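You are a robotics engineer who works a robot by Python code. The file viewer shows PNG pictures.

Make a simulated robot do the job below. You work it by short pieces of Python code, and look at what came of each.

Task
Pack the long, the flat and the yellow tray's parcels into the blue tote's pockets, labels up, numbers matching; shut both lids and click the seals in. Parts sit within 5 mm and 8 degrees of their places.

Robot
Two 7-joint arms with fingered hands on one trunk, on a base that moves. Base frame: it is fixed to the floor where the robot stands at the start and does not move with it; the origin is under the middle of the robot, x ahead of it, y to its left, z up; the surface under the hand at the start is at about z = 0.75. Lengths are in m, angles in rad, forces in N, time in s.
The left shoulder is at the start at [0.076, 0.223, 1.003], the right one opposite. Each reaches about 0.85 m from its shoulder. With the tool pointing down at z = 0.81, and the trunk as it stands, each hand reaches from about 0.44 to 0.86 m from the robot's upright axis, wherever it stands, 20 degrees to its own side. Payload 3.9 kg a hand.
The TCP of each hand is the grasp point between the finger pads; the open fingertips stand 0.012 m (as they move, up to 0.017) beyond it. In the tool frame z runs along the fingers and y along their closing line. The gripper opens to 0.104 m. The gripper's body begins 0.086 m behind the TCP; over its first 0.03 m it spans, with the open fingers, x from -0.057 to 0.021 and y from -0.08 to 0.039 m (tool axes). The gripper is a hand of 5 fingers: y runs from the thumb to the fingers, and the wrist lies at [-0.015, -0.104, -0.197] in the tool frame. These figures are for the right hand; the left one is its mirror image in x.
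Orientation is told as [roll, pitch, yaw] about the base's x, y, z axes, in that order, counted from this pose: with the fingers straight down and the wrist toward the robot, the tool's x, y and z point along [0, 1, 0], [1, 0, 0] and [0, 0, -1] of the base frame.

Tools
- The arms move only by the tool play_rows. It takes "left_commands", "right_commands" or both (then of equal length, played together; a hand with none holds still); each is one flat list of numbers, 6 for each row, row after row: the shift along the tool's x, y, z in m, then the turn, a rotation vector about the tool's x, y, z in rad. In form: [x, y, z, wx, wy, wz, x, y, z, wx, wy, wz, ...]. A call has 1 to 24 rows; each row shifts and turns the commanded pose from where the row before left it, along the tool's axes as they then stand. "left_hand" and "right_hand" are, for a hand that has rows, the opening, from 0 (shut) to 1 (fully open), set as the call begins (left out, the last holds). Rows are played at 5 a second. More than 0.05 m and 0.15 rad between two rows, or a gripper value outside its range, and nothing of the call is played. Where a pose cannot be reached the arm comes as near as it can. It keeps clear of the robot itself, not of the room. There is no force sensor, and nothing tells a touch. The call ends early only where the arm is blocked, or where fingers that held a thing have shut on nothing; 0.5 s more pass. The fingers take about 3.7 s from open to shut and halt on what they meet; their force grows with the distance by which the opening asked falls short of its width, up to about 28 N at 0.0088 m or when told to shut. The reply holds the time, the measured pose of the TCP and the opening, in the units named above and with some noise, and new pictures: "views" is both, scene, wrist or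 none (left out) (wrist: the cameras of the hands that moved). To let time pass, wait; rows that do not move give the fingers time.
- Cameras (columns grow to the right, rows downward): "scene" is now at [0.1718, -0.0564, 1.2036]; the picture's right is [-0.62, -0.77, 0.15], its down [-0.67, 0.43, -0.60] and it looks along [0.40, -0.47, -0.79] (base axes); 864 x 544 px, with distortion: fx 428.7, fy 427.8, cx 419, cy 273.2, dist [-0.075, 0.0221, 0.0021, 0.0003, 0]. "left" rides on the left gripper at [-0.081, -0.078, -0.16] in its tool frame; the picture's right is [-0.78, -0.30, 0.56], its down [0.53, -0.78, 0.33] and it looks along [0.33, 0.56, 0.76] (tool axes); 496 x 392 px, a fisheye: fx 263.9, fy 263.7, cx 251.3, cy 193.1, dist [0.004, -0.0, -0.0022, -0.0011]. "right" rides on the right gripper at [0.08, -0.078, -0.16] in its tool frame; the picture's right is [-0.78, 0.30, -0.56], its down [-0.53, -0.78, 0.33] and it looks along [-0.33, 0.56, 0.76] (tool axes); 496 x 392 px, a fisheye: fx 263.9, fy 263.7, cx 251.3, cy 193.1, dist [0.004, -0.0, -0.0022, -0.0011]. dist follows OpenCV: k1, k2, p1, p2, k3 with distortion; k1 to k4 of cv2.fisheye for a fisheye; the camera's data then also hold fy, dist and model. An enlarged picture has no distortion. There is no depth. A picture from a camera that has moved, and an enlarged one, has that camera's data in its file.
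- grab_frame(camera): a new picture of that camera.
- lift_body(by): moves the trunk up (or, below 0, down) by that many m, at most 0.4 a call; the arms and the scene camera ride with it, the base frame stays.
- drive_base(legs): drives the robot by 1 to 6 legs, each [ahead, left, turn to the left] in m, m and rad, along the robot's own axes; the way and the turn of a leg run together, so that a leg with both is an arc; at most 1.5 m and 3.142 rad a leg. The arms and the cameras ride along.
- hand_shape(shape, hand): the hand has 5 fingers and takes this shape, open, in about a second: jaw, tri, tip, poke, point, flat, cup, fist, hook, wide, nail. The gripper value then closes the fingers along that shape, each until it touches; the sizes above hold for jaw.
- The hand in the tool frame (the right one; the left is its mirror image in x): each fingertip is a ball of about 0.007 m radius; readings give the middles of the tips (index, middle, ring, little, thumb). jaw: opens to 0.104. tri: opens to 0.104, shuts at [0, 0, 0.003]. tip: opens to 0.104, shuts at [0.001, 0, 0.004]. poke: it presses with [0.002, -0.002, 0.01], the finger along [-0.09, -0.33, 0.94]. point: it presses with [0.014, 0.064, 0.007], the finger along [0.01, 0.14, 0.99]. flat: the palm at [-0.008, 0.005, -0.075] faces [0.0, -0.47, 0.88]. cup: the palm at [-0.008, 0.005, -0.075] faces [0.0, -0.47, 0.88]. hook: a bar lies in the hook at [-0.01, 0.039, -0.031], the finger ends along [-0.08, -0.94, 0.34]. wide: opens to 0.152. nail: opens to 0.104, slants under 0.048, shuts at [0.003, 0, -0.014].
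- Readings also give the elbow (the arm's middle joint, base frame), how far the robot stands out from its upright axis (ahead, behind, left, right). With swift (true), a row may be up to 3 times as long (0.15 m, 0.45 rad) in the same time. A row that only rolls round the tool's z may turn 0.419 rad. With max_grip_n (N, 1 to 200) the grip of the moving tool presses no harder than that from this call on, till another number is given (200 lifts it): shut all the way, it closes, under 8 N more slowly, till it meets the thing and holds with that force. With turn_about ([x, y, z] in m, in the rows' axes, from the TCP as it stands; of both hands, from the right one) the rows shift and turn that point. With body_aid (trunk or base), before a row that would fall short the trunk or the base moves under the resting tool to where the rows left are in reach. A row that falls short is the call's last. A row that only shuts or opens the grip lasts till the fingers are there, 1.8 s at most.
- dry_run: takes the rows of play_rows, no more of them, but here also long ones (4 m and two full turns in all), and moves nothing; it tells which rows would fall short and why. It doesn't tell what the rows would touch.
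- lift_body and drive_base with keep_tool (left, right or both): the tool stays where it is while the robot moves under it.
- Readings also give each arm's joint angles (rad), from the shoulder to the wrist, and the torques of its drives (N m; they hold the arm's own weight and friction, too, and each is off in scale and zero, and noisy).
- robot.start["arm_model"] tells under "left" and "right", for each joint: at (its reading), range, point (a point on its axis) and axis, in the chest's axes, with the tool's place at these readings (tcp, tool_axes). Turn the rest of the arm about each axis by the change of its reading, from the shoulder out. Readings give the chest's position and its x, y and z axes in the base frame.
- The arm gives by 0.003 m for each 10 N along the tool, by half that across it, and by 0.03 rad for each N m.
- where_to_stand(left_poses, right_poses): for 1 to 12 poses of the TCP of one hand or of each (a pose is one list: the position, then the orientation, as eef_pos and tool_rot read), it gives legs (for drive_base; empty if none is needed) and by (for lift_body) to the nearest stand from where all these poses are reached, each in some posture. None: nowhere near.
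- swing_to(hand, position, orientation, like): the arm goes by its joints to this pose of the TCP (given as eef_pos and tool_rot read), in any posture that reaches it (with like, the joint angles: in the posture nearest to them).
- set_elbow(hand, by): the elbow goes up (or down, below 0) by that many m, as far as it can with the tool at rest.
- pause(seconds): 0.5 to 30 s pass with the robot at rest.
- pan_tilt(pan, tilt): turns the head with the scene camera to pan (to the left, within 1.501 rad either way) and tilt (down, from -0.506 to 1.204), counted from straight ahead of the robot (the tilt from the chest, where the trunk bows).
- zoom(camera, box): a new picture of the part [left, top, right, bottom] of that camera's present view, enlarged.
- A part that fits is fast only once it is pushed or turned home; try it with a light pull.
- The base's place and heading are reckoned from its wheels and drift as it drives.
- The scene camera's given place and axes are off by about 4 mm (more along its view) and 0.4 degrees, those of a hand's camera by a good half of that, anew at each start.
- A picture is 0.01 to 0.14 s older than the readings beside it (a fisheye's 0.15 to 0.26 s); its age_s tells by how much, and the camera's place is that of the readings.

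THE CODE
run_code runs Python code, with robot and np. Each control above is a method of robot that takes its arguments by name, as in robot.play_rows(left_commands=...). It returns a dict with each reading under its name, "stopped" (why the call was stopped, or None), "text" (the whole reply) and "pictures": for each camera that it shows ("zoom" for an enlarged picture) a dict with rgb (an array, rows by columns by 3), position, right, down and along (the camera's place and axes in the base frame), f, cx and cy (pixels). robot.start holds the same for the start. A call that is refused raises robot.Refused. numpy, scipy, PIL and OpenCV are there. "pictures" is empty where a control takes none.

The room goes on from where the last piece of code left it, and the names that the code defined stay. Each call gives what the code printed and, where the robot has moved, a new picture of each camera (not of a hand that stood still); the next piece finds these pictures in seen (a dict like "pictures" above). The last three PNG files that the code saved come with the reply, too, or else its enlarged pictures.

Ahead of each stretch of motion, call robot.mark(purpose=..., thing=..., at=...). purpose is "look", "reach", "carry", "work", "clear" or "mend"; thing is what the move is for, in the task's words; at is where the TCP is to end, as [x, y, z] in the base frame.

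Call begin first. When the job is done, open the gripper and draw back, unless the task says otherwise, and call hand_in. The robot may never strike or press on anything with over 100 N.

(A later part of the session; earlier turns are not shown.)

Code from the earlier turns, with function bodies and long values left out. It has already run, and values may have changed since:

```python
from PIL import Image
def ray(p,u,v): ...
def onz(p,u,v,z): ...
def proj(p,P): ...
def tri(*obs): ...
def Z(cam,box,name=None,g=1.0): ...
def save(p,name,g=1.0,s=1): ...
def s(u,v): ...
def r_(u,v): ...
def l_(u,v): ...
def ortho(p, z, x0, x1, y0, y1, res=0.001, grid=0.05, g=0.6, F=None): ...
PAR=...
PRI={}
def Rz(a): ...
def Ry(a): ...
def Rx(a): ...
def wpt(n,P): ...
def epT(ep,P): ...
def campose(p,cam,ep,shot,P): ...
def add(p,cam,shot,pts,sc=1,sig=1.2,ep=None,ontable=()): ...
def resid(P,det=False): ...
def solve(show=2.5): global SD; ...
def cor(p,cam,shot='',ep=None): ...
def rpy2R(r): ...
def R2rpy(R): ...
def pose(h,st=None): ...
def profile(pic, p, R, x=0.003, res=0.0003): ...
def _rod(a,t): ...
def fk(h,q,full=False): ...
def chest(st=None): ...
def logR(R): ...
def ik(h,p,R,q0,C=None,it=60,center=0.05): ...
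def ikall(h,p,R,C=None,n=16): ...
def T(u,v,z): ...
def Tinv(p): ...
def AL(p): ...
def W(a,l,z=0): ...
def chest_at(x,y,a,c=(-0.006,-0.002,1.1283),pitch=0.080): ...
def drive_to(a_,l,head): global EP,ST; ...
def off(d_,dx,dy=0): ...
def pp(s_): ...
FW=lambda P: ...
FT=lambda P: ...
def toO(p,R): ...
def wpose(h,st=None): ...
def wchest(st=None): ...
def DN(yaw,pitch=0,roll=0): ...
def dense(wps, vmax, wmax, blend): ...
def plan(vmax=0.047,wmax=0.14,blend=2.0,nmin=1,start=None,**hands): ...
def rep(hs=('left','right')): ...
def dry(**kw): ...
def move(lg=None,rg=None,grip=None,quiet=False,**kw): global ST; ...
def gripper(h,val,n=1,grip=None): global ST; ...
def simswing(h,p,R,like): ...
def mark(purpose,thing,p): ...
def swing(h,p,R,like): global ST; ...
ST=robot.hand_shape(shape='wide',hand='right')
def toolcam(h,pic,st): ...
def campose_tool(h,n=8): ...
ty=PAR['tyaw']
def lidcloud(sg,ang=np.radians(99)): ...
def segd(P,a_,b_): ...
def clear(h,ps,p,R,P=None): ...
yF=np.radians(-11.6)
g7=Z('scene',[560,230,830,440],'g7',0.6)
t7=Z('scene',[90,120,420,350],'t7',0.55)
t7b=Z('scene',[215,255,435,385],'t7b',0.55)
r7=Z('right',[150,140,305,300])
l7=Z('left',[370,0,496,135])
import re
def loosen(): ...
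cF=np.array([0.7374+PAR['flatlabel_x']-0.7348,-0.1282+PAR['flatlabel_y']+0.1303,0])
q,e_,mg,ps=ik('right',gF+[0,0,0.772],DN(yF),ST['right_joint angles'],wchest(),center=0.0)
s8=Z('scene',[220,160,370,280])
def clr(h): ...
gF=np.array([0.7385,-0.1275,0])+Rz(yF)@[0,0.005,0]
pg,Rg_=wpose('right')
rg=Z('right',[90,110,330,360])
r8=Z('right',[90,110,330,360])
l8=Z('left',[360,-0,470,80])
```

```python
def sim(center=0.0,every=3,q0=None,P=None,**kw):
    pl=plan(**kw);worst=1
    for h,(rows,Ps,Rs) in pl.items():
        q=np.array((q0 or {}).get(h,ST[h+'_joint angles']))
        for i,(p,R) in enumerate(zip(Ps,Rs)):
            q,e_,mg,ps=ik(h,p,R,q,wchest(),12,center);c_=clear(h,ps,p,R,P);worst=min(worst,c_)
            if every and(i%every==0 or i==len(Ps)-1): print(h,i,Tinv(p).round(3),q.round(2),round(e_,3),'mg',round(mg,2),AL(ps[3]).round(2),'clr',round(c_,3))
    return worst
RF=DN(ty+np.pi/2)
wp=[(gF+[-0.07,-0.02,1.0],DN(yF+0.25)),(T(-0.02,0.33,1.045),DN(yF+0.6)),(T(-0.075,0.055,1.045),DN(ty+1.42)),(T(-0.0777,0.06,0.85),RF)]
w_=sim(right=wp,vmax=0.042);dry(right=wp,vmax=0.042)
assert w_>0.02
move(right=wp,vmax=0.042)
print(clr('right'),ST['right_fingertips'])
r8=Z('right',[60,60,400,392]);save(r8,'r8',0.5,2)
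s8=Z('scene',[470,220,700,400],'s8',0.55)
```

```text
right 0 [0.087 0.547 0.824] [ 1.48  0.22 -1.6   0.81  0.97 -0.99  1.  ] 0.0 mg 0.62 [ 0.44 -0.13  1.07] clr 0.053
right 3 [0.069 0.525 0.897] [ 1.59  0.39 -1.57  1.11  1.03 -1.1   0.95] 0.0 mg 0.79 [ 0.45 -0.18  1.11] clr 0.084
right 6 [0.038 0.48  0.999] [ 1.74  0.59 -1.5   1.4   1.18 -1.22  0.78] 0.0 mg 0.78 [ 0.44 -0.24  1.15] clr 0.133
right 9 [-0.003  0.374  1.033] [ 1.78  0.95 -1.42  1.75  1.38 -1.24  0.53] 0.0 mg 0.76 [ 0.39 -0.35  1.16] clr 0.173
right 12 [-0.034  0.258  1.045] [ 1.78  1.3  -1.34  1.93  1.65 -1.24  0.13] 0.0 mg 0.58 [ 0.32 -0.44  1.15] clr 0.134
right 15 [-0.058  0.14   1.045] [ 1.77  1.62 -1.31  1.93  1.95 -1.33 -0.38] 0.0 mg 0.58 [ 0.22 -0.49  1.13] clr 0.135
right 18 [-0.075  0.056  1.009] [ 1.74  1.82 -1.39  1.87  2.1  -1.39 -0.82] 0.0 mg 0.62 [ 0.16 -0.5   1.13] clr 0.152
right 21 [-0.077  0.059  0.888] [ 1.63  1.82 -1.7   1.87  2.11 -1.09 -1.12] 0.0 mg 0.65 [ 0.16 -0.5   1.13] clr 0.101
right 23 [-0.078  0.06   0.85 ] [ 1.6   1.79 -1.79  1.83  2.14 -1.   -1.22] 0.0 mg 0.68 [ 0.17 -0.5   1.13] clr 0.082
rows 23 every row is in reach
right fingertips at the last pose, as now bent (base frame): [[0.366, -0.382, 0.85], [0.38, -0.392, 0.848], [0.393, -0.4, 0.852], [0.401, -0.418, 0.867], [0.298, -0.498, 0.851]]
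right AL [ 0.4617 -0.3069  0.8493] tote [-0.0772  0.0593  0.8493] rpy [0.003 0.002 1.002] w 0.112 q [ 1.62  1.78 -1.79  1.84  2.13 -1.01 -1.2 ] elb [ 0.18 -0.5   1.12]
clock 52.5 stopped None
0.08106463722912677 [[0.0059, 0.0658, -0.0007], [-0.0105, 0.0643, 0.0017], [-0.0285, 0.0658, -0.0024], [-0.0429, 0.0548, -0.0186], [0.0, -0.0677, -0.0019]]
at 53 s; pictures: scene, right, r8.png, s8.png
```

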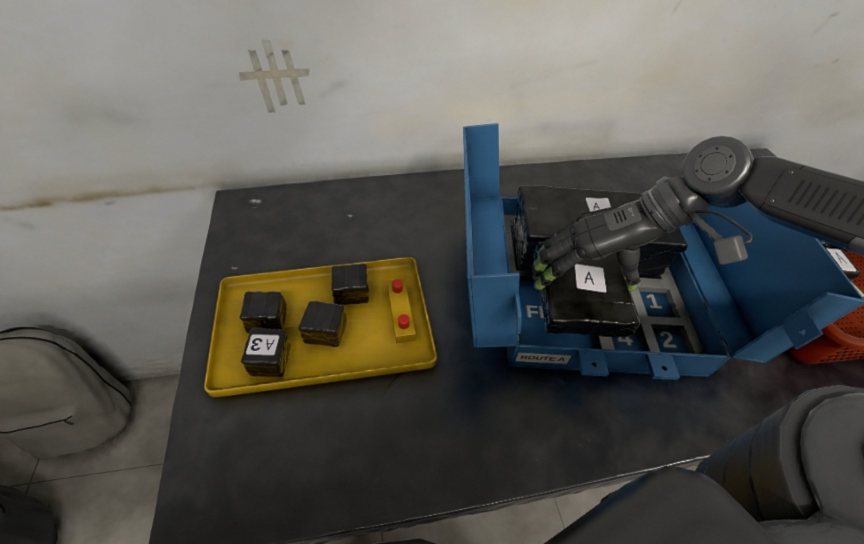

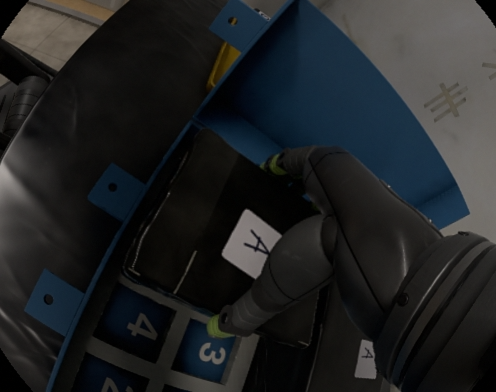

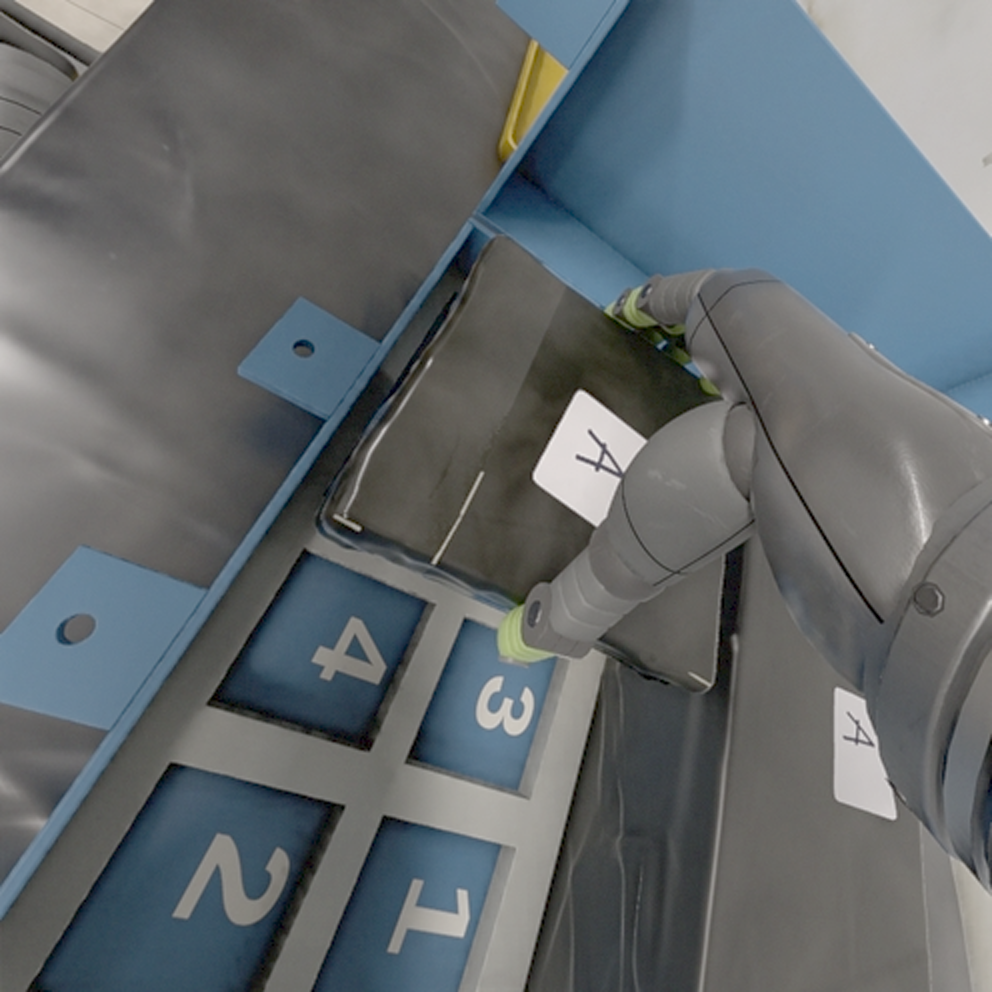

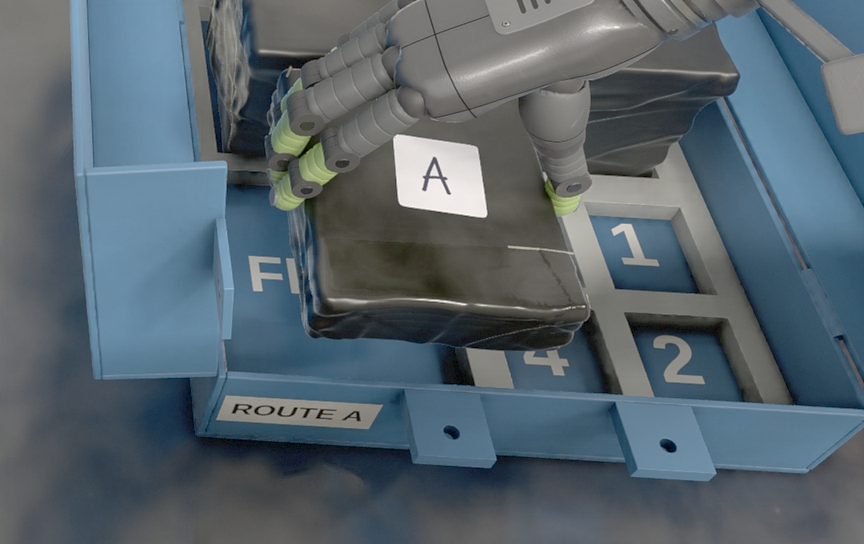

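```python
add(r8,'right',8,dict(holeL=(303,348),holeR=(76,629),tabLFL=(300,296),tabLFR=(238,369),tabRFL=(82,545),p4FL=(305,549),p4BL=(435,603),p4BR=(371,750),p4FR=(208,706),p2FL=(170,763),p2BL=(346,807),p3FL=(464,618),p3FR=(406,763),p3BR=(530,798),p1FL=(384,817),p1BL=(515,848)),2,0.8)
add(s8,'scene',8,dict(holeL=(452,433),holeR=(668,446),tabLFL=(414,453),tabLFR=(497,457),tabRFL=(635,467),tabRFR=(717,472),p1BR=(682,206),p1FR=(718,294),p2BL=(624,313),p2BR=(728,318),p1FL=(615,290),rimFL=(227,371)))
loosen();solve();ty=PAR['tyaw']
pp('tx ty tyaw zf zr zt ztab e2_x e2_y e2_a right8_t0 right8_t1 right8_t2 right8_r0 right8_r1 right8_r2 vi vF1 vF0')
sc_,rc_=cor(s8,'scene',8),cor(r8,'right',8)
for n,a_,b_ in[('lab FL',(399,208),(580,388)),('lab FR',(488,219),(530,480)),('scratch',(508,247),(482,473)),('scr2',(570,252),(436,563)),('thumb IP',(573,187),(535,612)),('index DIP',(307,188),(621,301)),('index PIP',(343,162),(647,292))]:
    X,r=tri((sc_,*a_),(rc_,b_[0]/2,b_[1]/2));print(n,Tinv(X),r)
Image.fromarray(np.hstack([ortho(c_,0.861,-0.17,0.03,-0.03,0.17,0.0003,0.01,0.5,FT) for c_ in(sc_,rc_)])).save('o.png')
```

```text
rms mm 0.7 []
scene [ 3.6393  2.4641  6.0831  3.2146 -3.3995  7.2272]
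left [-1.4459  0.6178 -1.8783 -2.9366  1.3083  0.417 ]
right [-0.5561  0.1103 -5.8552  1.0313  1.0327  0.0568]
{'tx': 0.3664, 'ty': -0.5326, 'tyaw': -0.5712, 'zf': 0.7708, 'zr': 0.8124, 'zt': 0.8131, 'ztab': 0.7525, 'e2_x': -0.0005, 'e2_y': -0.0006, 'e2_a': -0.0066, 'right8_t0': -0.0004, 'right8_t1': 0.0002, 'right8_t2': -0.0008, 'right8_r0': -0.0008, 'right8_r1': -0.0003, 'right8_r2': 0.0005, 'vi': 0.1508, 'vF1': 0.1387, 'vF0': 0.012}
lab FL [-0.0929  0.072   0.8619] [0.0006, 0.0006]
lab FR [-0.0973  0.0302  0.8617] [0.0002, 0.0002]
scratch [-0.1137  0.0246  0.8618] [0.0004, 0.0004]
scr2 [-0.1144 -0.0047  0.8612] [0.0009, 0.0009]
thumb IP [-0.0858 -0.0078  0.8751] [0.0005, 0.0005]
index DIP [-0.0911  0.1173  0.8689] [0.0005, 0.0005]
index PIP [-0.0931  0.107   0.8918] [0.0001, 0.0001]
at 53 s; pictures: o.png
```

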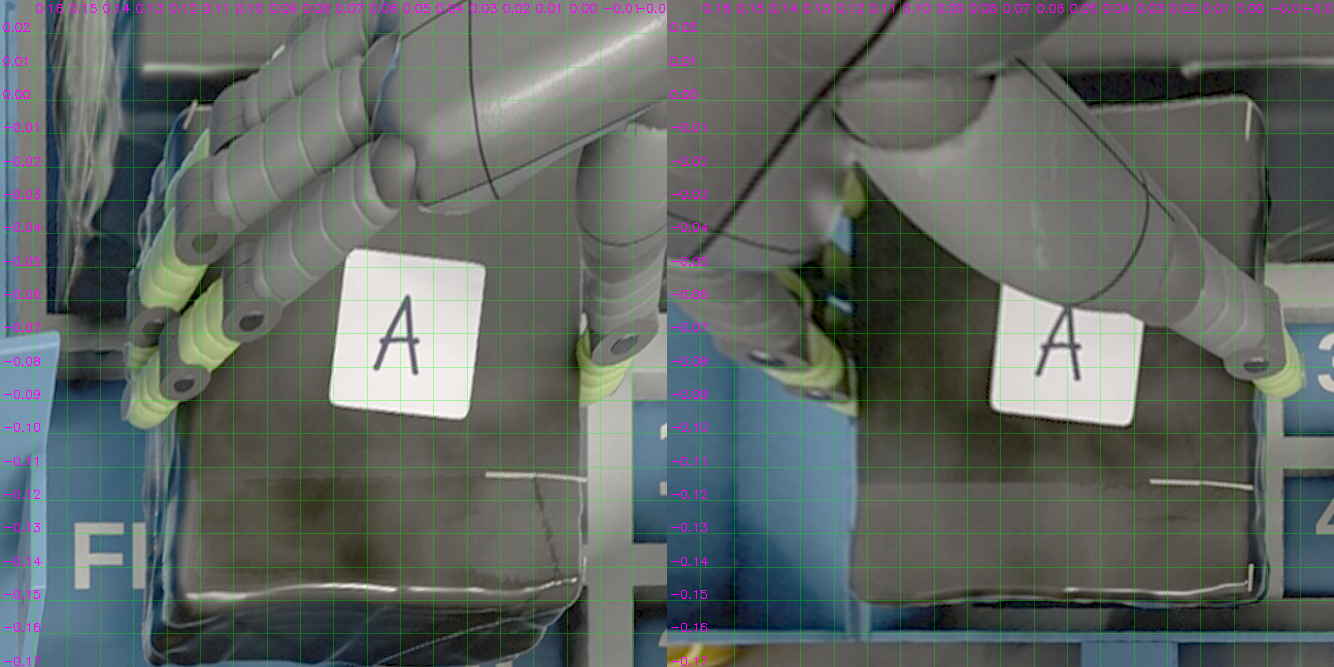

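```python
p,R=wpose('right');print(Tinv(p))
eF=np.array([-(-0.074-Tinv(p)[0]),-0.0625,0.0265]);print(eF)   # middle of right-bottom edge in tool frame
RFt=DN(ty+np.pi/2,-0.125)
move(right=[(T(-0.0727,0.015,0.80)-RFt@eF,RFt,0.6),(T(-0.0727,0.0155,0.776)-RFt@eF,RFt,0.4)],blend=1.4)
r8=Z('right',[60,100,340,380]);save(r8,'r8',0.45,2)
s8=Z('scene',[490,240,650,370],'s8',0.5)
p,R=wpose('right');print(Tinv(p+R@eF))
```

```text
[-0.0768  0.0565  0.8493]
[-0.0028 -0.0625  0.0265]
right AL [ 0.4661 -0.2926  0.8103] tote [-0.0751  0.0729  0.8103] rpy [ 0.001 -0.125  1.   ] w 0.1119 q [ 1.6   1.74 -1.96  1.77  2.35 -0.85 -1.46] elb [ 0.19 -0.5   1.12]
clock 54.1 stopped None
[-0.0723  0.0142  0.7762]
at 54 s; pictures: scene, right, r8.png, s8.png
```

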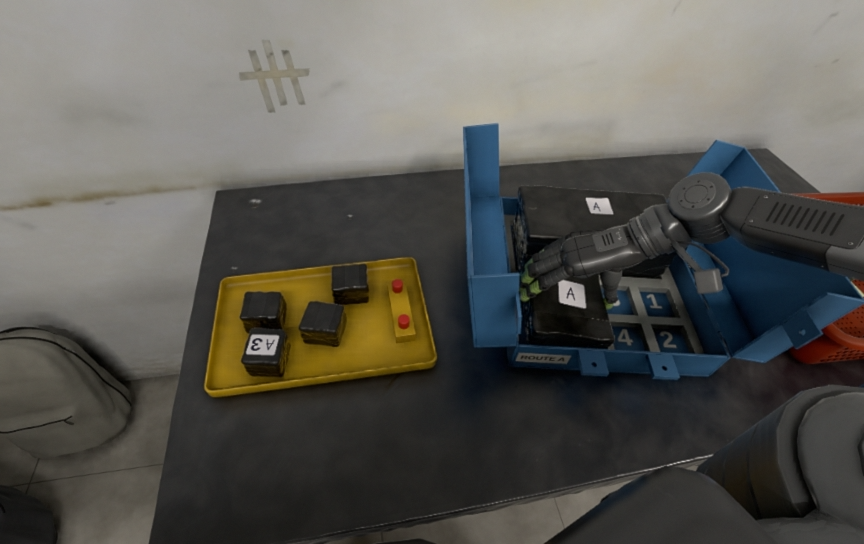

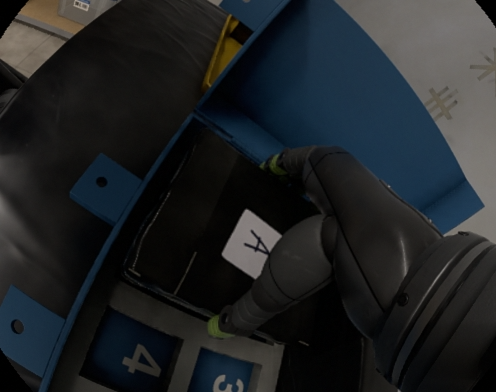

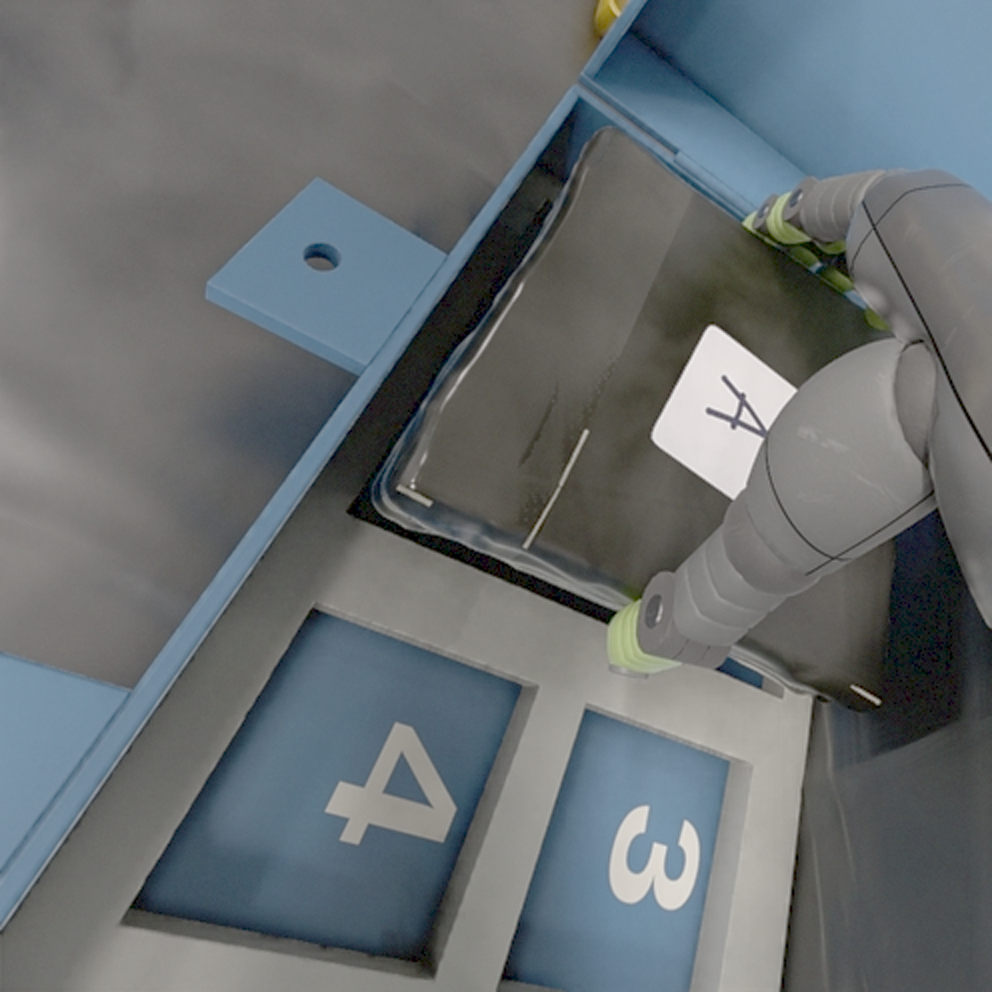

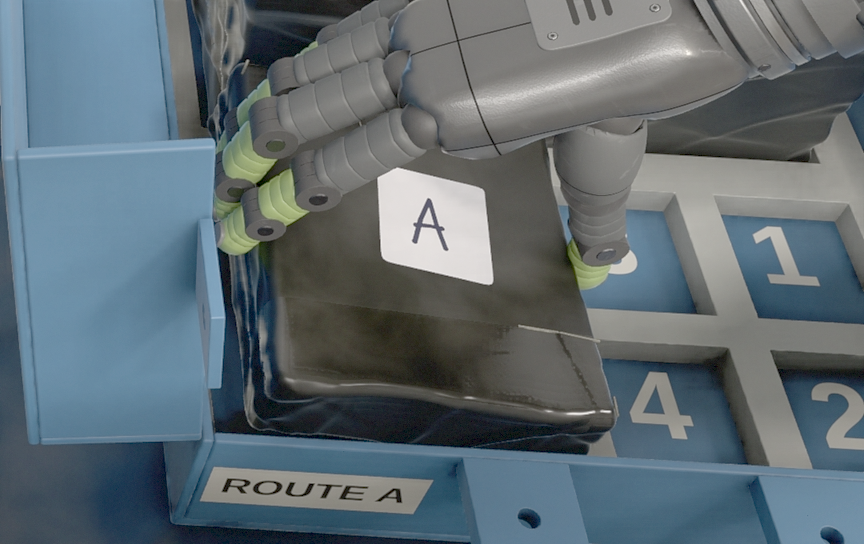

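```python
add(r8,'right',9,dict(holeL=(320,256),tabLFL=(318,177),tabLFR=(207,285),p4FL=(314,605),p4BL=(539,686),p4BR=(436,981),p4FR=(119,923),p3FL=(586,704),p3BL=(753,764),flatFR=(346,513)),2,0.9)
p,R=wpose('right')
move(right=[(p+[0,0,-0.0175],R,0.15)],blend=1.0)
print(ST['right_fingertips'])
mark('clear','flat parcel',p+[0,0,0.05])
gripper('right',0.84,1)
r8=Z('right',[60,100,340,380]);save(r8,'r8',0.45,2)
s8=Z('scene',[490,240,650,370],'s8',0.5)
```

```text
right AL [ 0.4648 -0.2926  0.7933] tote [-0.0764  0.0725  0.7933] rpy [ 0.001 -0.125  1.   ] w 0.112 q [ 1.58  1.71 -2.    1.74  2.4  -0.81 -1.52] elb [ 0.2  -0.5   1.12]
clock 55.4 stopped None
[[0.0059, 0.0658, -0.0007], [-0.0105, 0.0643, 0.0017], [-0.028, 0.0648, -0.0031], [-0.0429, 0.0548, -0.0186], [0.0012, -0.0679, -0.0022]]
right w 0.1291 [[0.0065, 0.0717, -0.0047], [-0.0111, 0.0708, -0.003], [-0.0283, 0.0717, -0.0075], [-0.0418, 0.0656, -0.025], [0.0001, -0.071, -0.0061]] clock 56.9 None
at 57 s; pictures: scene, right, r8.png, s8.png
```

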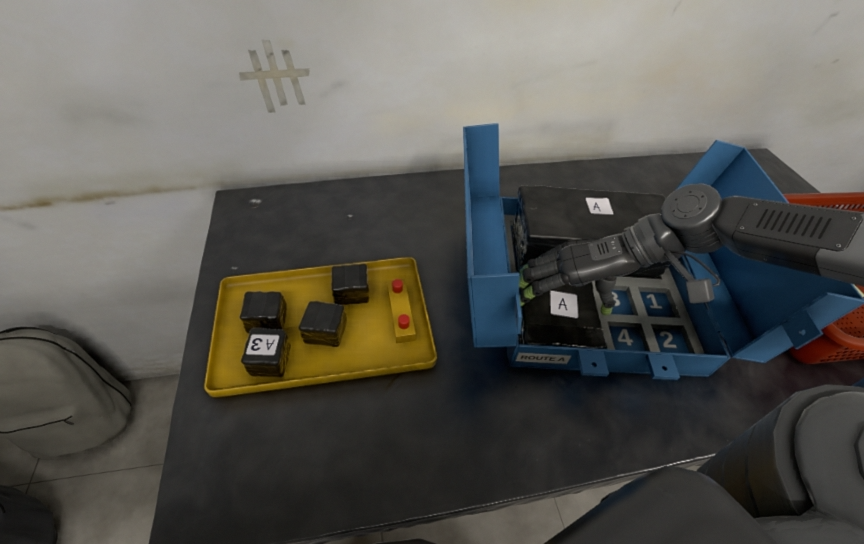

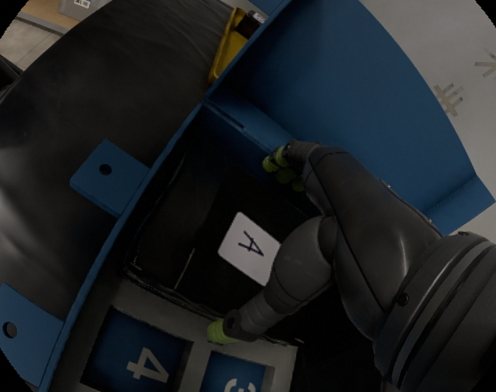

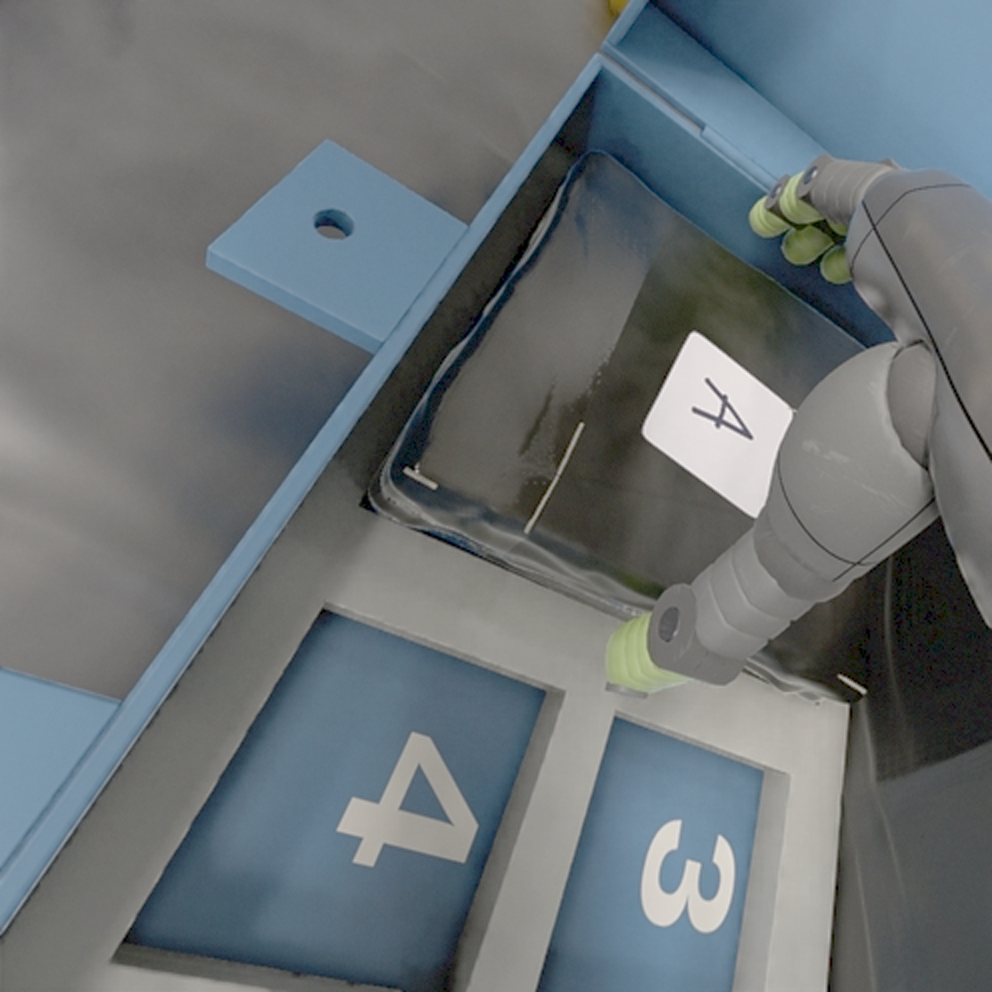

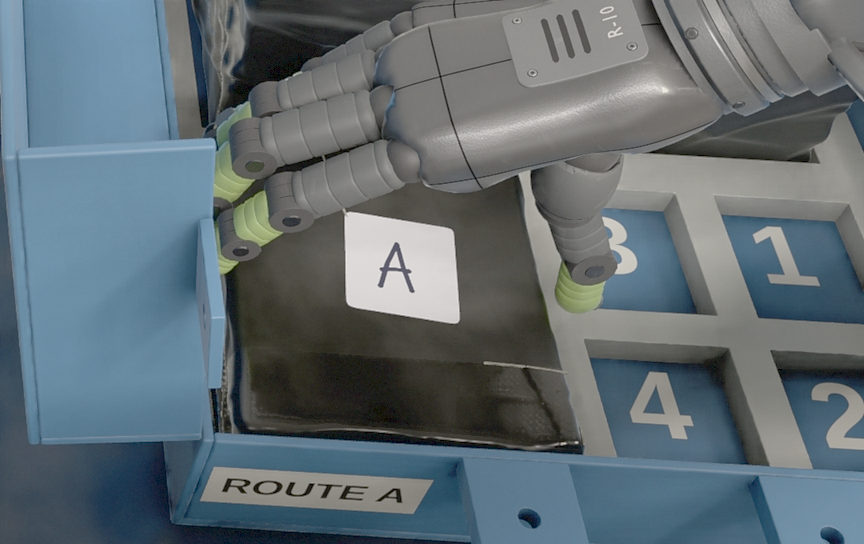

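```python
sc_,rc_=cor(s8,'scene'),cor(r8,'right')
for n,a_,b_ in[('lab FL',(346,308),(693,329)),('lab FR',(461,325),(640,433)),('scr2',(563,371),(528,531))]:
    X,r=tri((sc_,*a_),(rc_,b_[0]/2,b_[1]/2));print(n,Tinv(X),r)
p,R=wpose('right')
move(right=[(p+Rz(ty)@[0,-0.006,0.045],R,0.7)],blend=1.0)
loosen();solve();ty=PAR['tyaw']
t9=Z('scene',[225,250,385,385])
zA=PAR['A3a_z'];print(zA)
Image.fromarray(np.hstack([ortho(cor(t9,'scene'),zA,0.44,0.62,-0.21,0.04,0.0003,0.01,0.5),ortho(cor(r7,'right',7),zA,0.44,0.62,-0.21,0.04,0.0003,0.01,0.5)])).save('o.png')
yA=np.radians(-29.5);cA=np.array([0.4905,-0.0088,0])
wp=[(T(-0.11,0.075,1.02),DN(ty+1.2,-0.1)),(T(-0.16,0.36,1.02),DN(yA+0.35,-0.1)),(cA+[0,0,0.87],DN(yA,-0.1)),(cA+[0,0,0.79],DN(yA,-0.1))]
sim(right=wp)
```

```text
lab FL [-0.0911  0.0908  0.7954] [0.0005, 0.0005]
lab FR [-0.0967  0.0494  0.7963] [0.0002, 0.0002]
scr2 [-0.114   0.0149  0.7948] [0.0005, 0.0005]
right AL [ 0.4652 -0.2981  0.8368] tote [-0.0748  0.0673  0.8368] rpy [-0.001 -0.125  1.   ] w 0.1299 q [ 1.6   1.78 -1.87  1.79  2.32 -0.93 -1.4 ] elb [ 0.18 -0.51  1.13]
clock 58.0 stopped None
rms mm 0.7 []
scene [ 3.8022  2.7604  6.1806  3.2141 -3.3438  7.2921]
left [-1.2698  0.6191 -1.6871 -2.9165  1.4326  0.564 ]
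right [-0.296   0.3062 -5.6428  0.6871  0.8546  0.4917]
0.8014432844780196
right 0 [-0.075  0.068  0.837] [ 1.6   1.76 -1.87  1.77  2.33 -0.93 -1.41] 0.0 mg 0.54 [ 0.18 -0.5   1.12] clr 0.062
right 3 [-0.091  0.071  0.923] [ 1.63  1.92 -1.62  1.98  2.16 -1.01 -0.98] 0.0 mg 0.53 [ 0.13 -0.51  1.13] clr 0.098
right 6 [-0.116  0.112  1.02 ] [ 1.61  1.94 -1.25  2.23  1.94 -1.06 -0.26] 0.0 mg 0.28 [ 0.12 -0.51  1.14] clr 0.124
right 9 [-0.14   0.246  1.02 ] [ 1.54  1.44 -1.08  2.49  1.29 -1.34  0.91] 0.0 mg 0.02 [ 0.27 -0.47  1.13] clr 0.108
right 12 [-0.162  0.373  1.003] [ 1.59  0.73 -1.25  2.35  0.97 -1.9   1.59] 0.0 mg 0.11 [ 0.42 -0.29  1.12] clr 0.125
right 15 [-0.174  0.471  0.908] [ 1.45  0.35 -1.48  2.02  0.71 -1.97  1.88] 0.0 mg 0.03 [ 0.44 -0.17  1.07] clr 0.042
right 18 [-0.179  0.508  0.8  ] [ 1.29  0.21 -1.63  1.76  0.54 -1.85  1.99] 0.0 mg 0.16 [ 0.42 -0.13  1.01] clr -0.009
right 19 [-0.179  0.508  0.79 ] [ 1.28  0.21 -1.64  1.74  0.52 -1.83  2.  ] 0.0 mg 0.17 [ 0.42 -0.13  1.01] clr -0.014
at 58 s; pictures: scene, right, o.png
```

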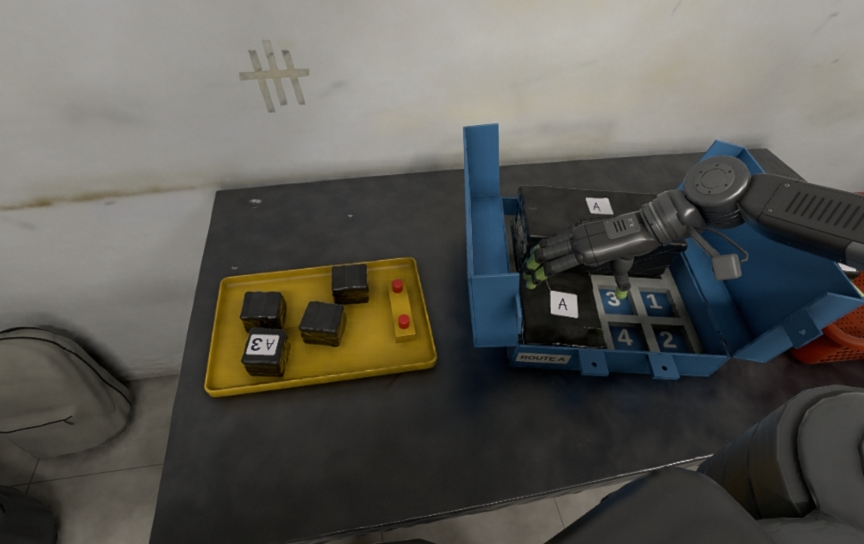

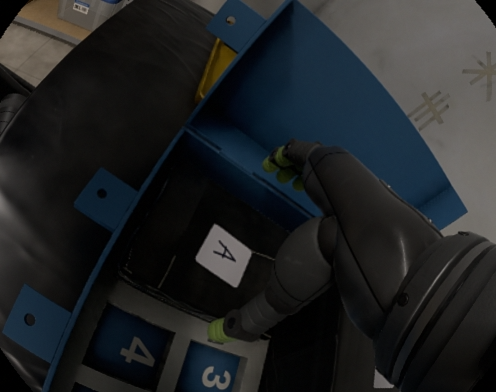

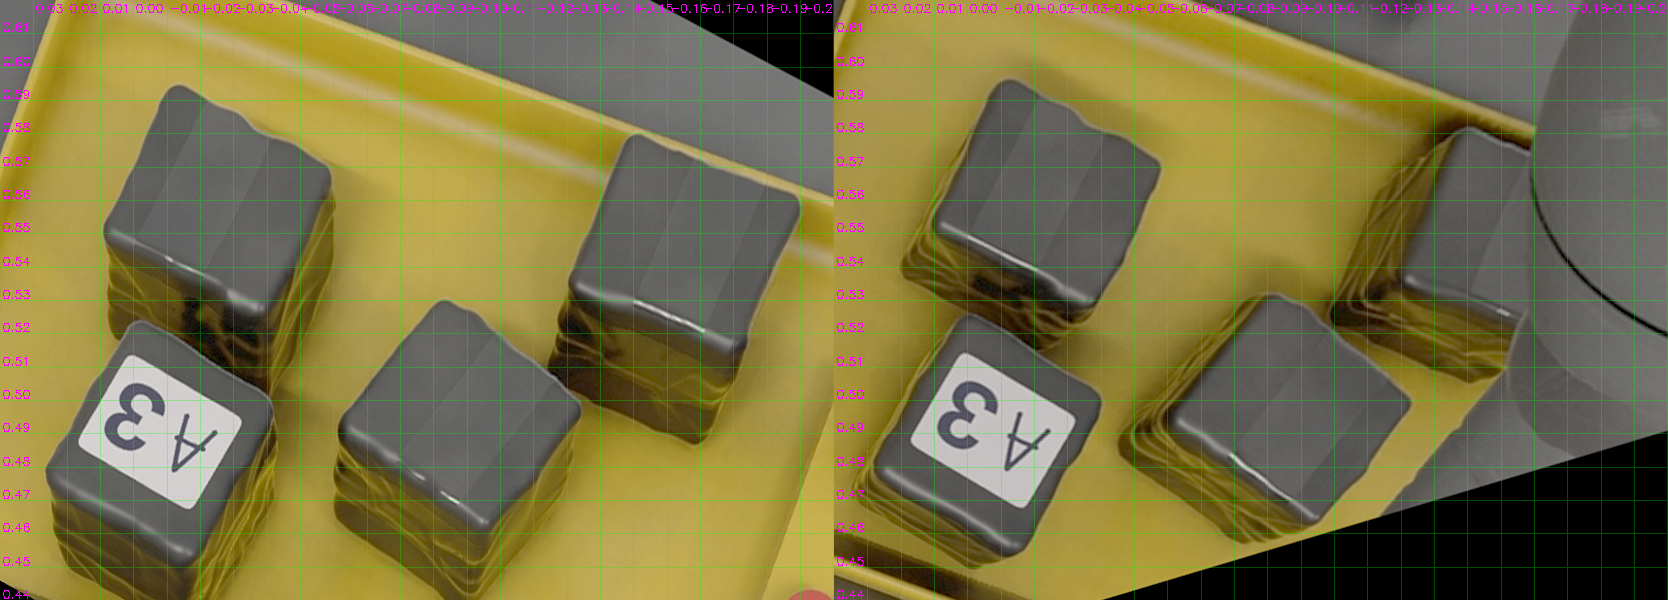

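```python
cA=np.array([0.4890,-0.0070,0]);RA=DN(yA+np.pi/2);gA=cA+RA@[0.011,0,0]
wp=[(T(-0.10,0.075,1.01),DN(ty+np.pi/2,-0.06)),(T(-0.16,0.38,1.01),RA),(gA+[0,0,0.87],RA),(gA+[0,0,0.79],RA)]
sim(right=wp)
R3_=DN(ty+np.pi/2);g3_=T(-0.0357,-0.036,0)+R3_@[0.011,0,0]
sim(right=[(g3_+[0,0,0.85],R3_),(g3_+[0,0,0.795],R3_)],every=2)
```

```text
right 0 [-0.075  0.068  0.837] [ 1.6   1.76 -1.87  1.77  2.33 -0.93 -1.41] 0.0 mg 0.54 [ 0.18 -0.5   1.12] clr 0.062
right 3 [-0.087  0.071  0.923] [ 1.66  1.84 -1.63  1.89  2.21 -1.14 -1.13] 0.0 mg 0.62 [ 0.15 -0.51  1.12] clr 0.096
right 6 [-0.109  0.12   1.01 ] [ 1.73  1.75 -1.38  2.01  2.15 -1.3  -0.76] 0.0 mg 0.5 [ 0.18 -0.5   1.13] clr 0.111
right 9 [-0.135  0.253  1.01 ] [ 1.72  1.42 -1.37  2.14  1.94 -1.15 -0.33] 0.0 mg 0.38 [ 0.28 -0.46  1.14] clr 0.101
right 12 [-0.161  0.38   0.999] [ 1.73  1.   -1.43  2.07  1.71 -1.09  0.01] 0.0 mg 0.45 [ 0.38 -0.37  1.14] clr 0.151
right 15 [-0.184  0.474  0.908] [ 1.59  0.71 -1.56  1.94  1.4  -0.92  0.2 ] 0.0 mg 0.57 [ 0.42 -0.29  1.11] clr 0.093
right 18 [-0.192  0.508  0.801] [ 1.41  0.57 -1.67  1.79  1.17 -0.76  0.25] 0.0 mg 0.73 [ 0.43 -0.24  1.06] clr 0.021
right 19 [-0.192  0.508  0.79 ] [ 1.39  0.57 -1.67  1.77  1.15 -0.75  0.25] 0.0 mg 0.74 [ 0.43 -0.24  1.05] clr 0.013
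right 0 [-0.075  0.068  0.837] [ 1.6   1.76 -1.87  1.77  2.33 -0.93 -1.41] 0.0 mg 0.54 [ 0.18 -0.5   1.12] clr 0.062
right 2 [-0.065  0.031  0.841] [ 1.61  1.79 -1.84  1.69  2.31 -1.03 -1.44] 0.0 mg 0.56 [ 0.17 -0.5   1.12] clr 0.058
right 4 [-0.048 -0.031  0.829] [ 1.6   1.78 -1.86  1.52  2.3  -1.14 -1.55] 0.0 mg 0.56 [ 0.17 -0.5   1.12] clr 0.048
right 6 [-0.047 -0.036  0.795] [ 1.58  1.73 -1.95  1.46  2.36 -1.06 -1.65] 0.0 mg 0.5 [ 0.19 -0.5   1.12] clr 0.03
at 58 s; pictures: none, as the robot has not moved
```

```python
mark('reach','parcel A3',gA+[0,0,0.792])
move(right=[(T(-0.10,0.075,1.01),DN(ty+np.pi/2,-0.06)),(T(-0.16,0.38,1.01),RA),(gA+[0,0,0.87],RA),(gA+[0,0,0.828],RA,0.7)],rg=0.43)
print(ST['right_fingertips'],clr('right'),wpose('right')[0],gA)
r9=Z('right',[150,160,330,340]);save(r9,'r9',0.5,2)
Image.fromarray(ortho(cor(r9,'right'),zA,0.43,0.56,-0.08,0.06,0.0002,0.01,0.5)).save('o.png')
l9=Z('left',[400,20,496,140]);save(l9,'l9',0.5,2)
```

```text
right AL [0.4527 0.1569 0.829 ] tote [-0.1922  0.5075  0.829 ] rpy [-0.002  0.001  1.048] w 0.0655 q [ 1.47  0.59 -1.66  1.84  1.2  -0.8   0.28] elb [ 0.44 -0.25  1.08]
clock 62.7 stopped None
[[0.0068, 0.0403, 0.0043], [-0.0107, 0.0401, 0.0043], [-0.0271, 0.0395, 0.0002], [-0.0414, 0.0413, -0.0121], [0.0003, -0.0402, 0.0031]] 0.04455382879110981 [ 0.4791 -0.0021  0.829 ] [ 0.4794 -0.0016  0.    ]
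at 63 s; pictures: scene, right, r9.png, o.png, l9.png
```

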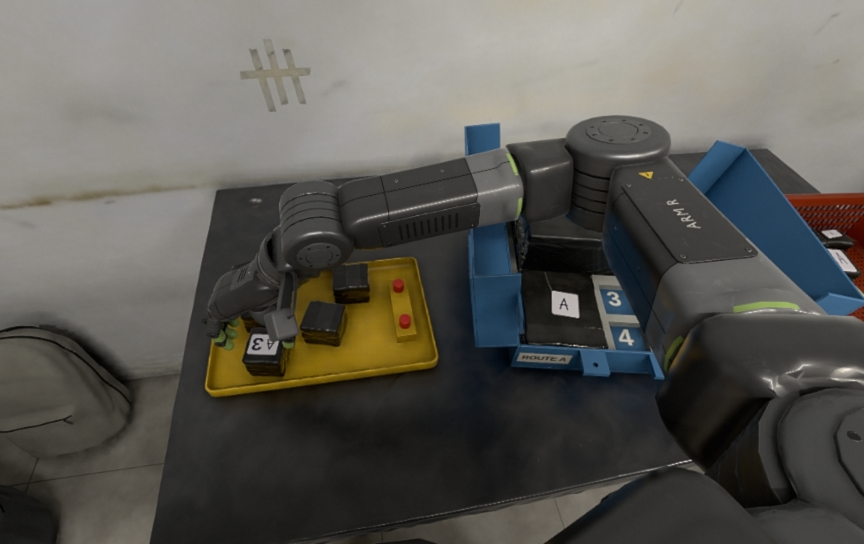

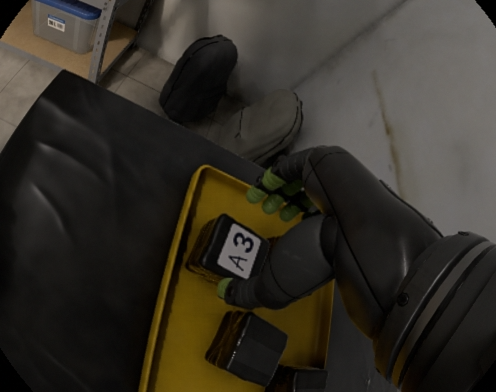

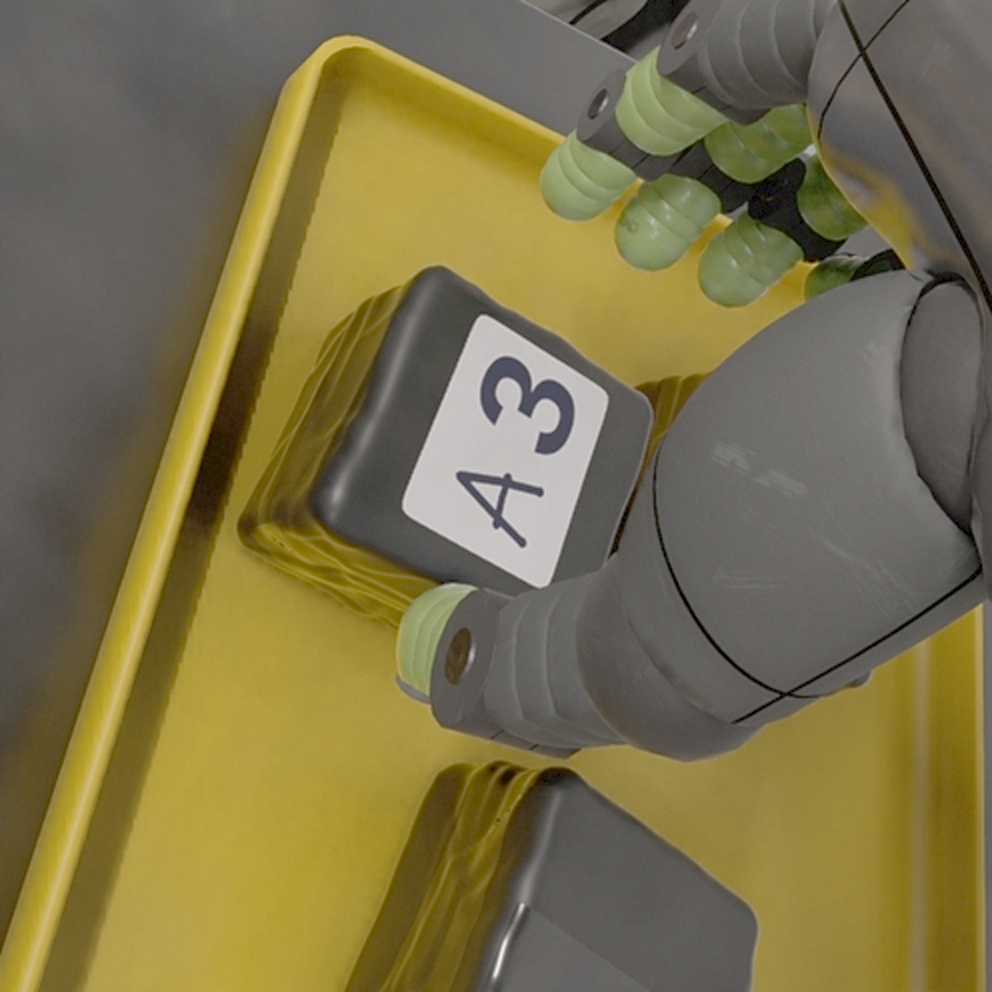

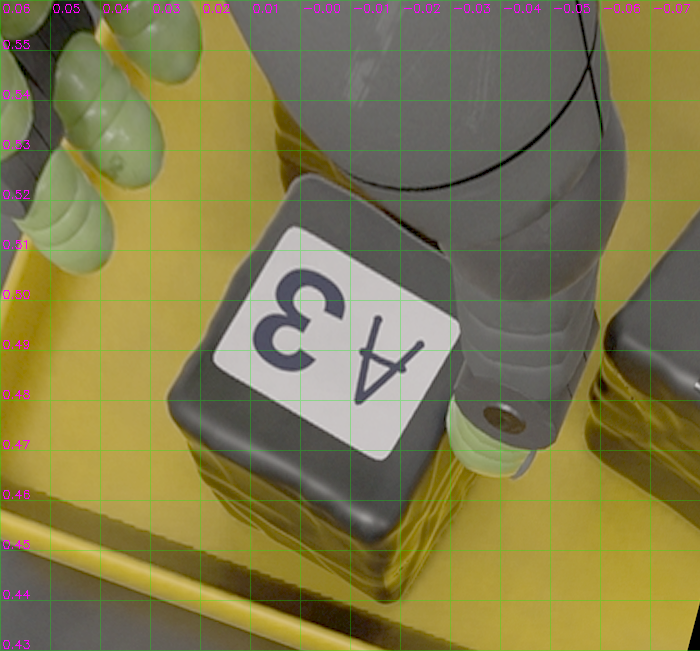

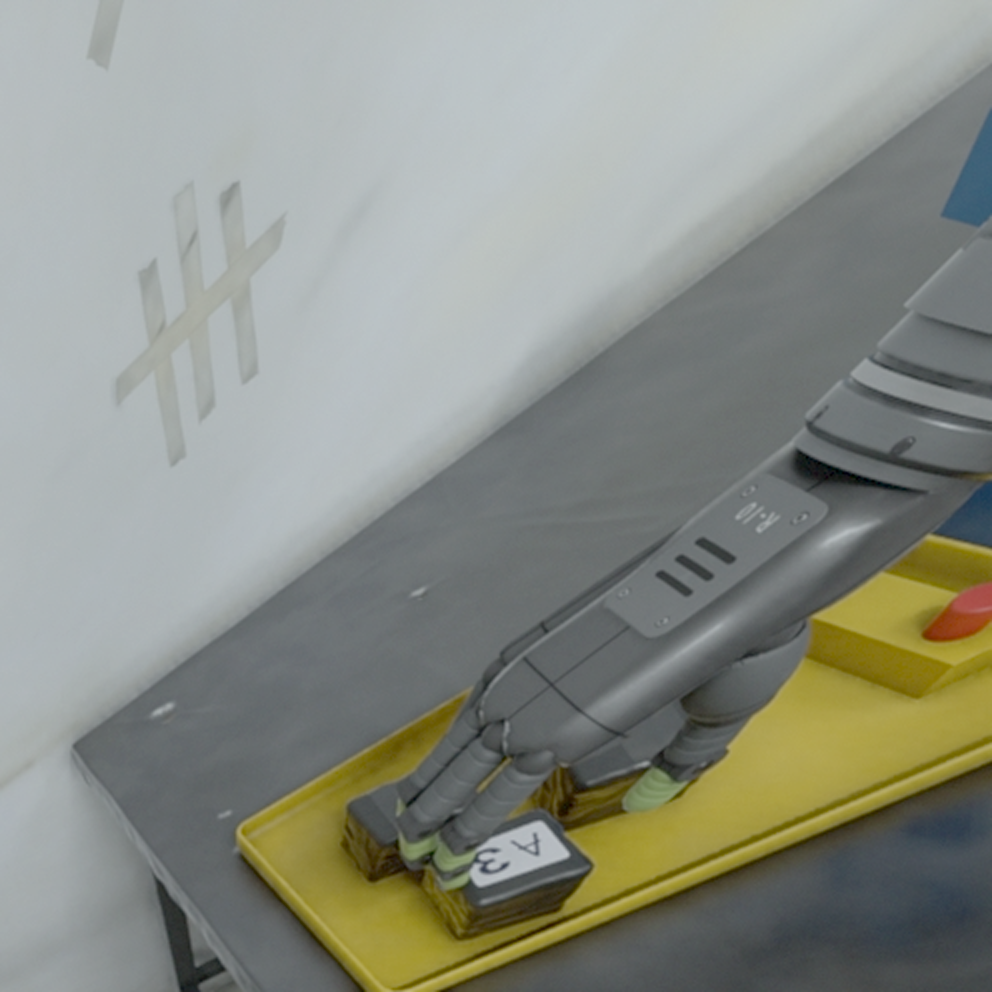

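```python
add(r9,'right',10,dict(A3d=(479,310),A3a=(610,393),A3b=(546,590),A3c=(399,509),A3tip=(456,474)),2,1.2)
cA=np.array([0.4896,-0.0080,0]);gA=cA+RA@[0.011,0,0]
move(right=[(gA+[0,0,0.7915],RA,0.4)],blend=1.0)
gripper('right',0.23,2)
pg,Rg_=wpose('right');print(pg,R2rpy(Rg_),clr('right'))
r9=Z('right',[170,160,340,340]);save(r9,'r9',0.5,2)
Image.fromarray(ortho(cor(r9,'right'),zA,0.43,0.56,-0.08,0.06,0.0002,0.01,0.5)).save('o.png')
```

```text
right AL [0.4534 0.1586 0.7923] tote [-0.1919  0.5093  0.7923] rpy [-0.001  0.002  1.058] w 0.0655 q [ 1.4   0.57 -1.68  1.78  1.15 -0.75  0.26] elb [ 0.43 -0.24  1.05]
clock 64.0 stopped None
right w 0.041 [[0.0059, 0.0307, 0.0033], [-0.0108, 0.0294, 0.0043], [-0.0261, 0.0299, -0.0003], [-0.043, 0.0264, -0.0117], [0.0026, -0.0298, 0.003]] clock 65.5 None
[ 0.4806 -0.0006  0.7927] [-0.003  0.002  1.058] 0.01633062160004036
at 65 s; pictures: scene, right, r9.png, o.png
```

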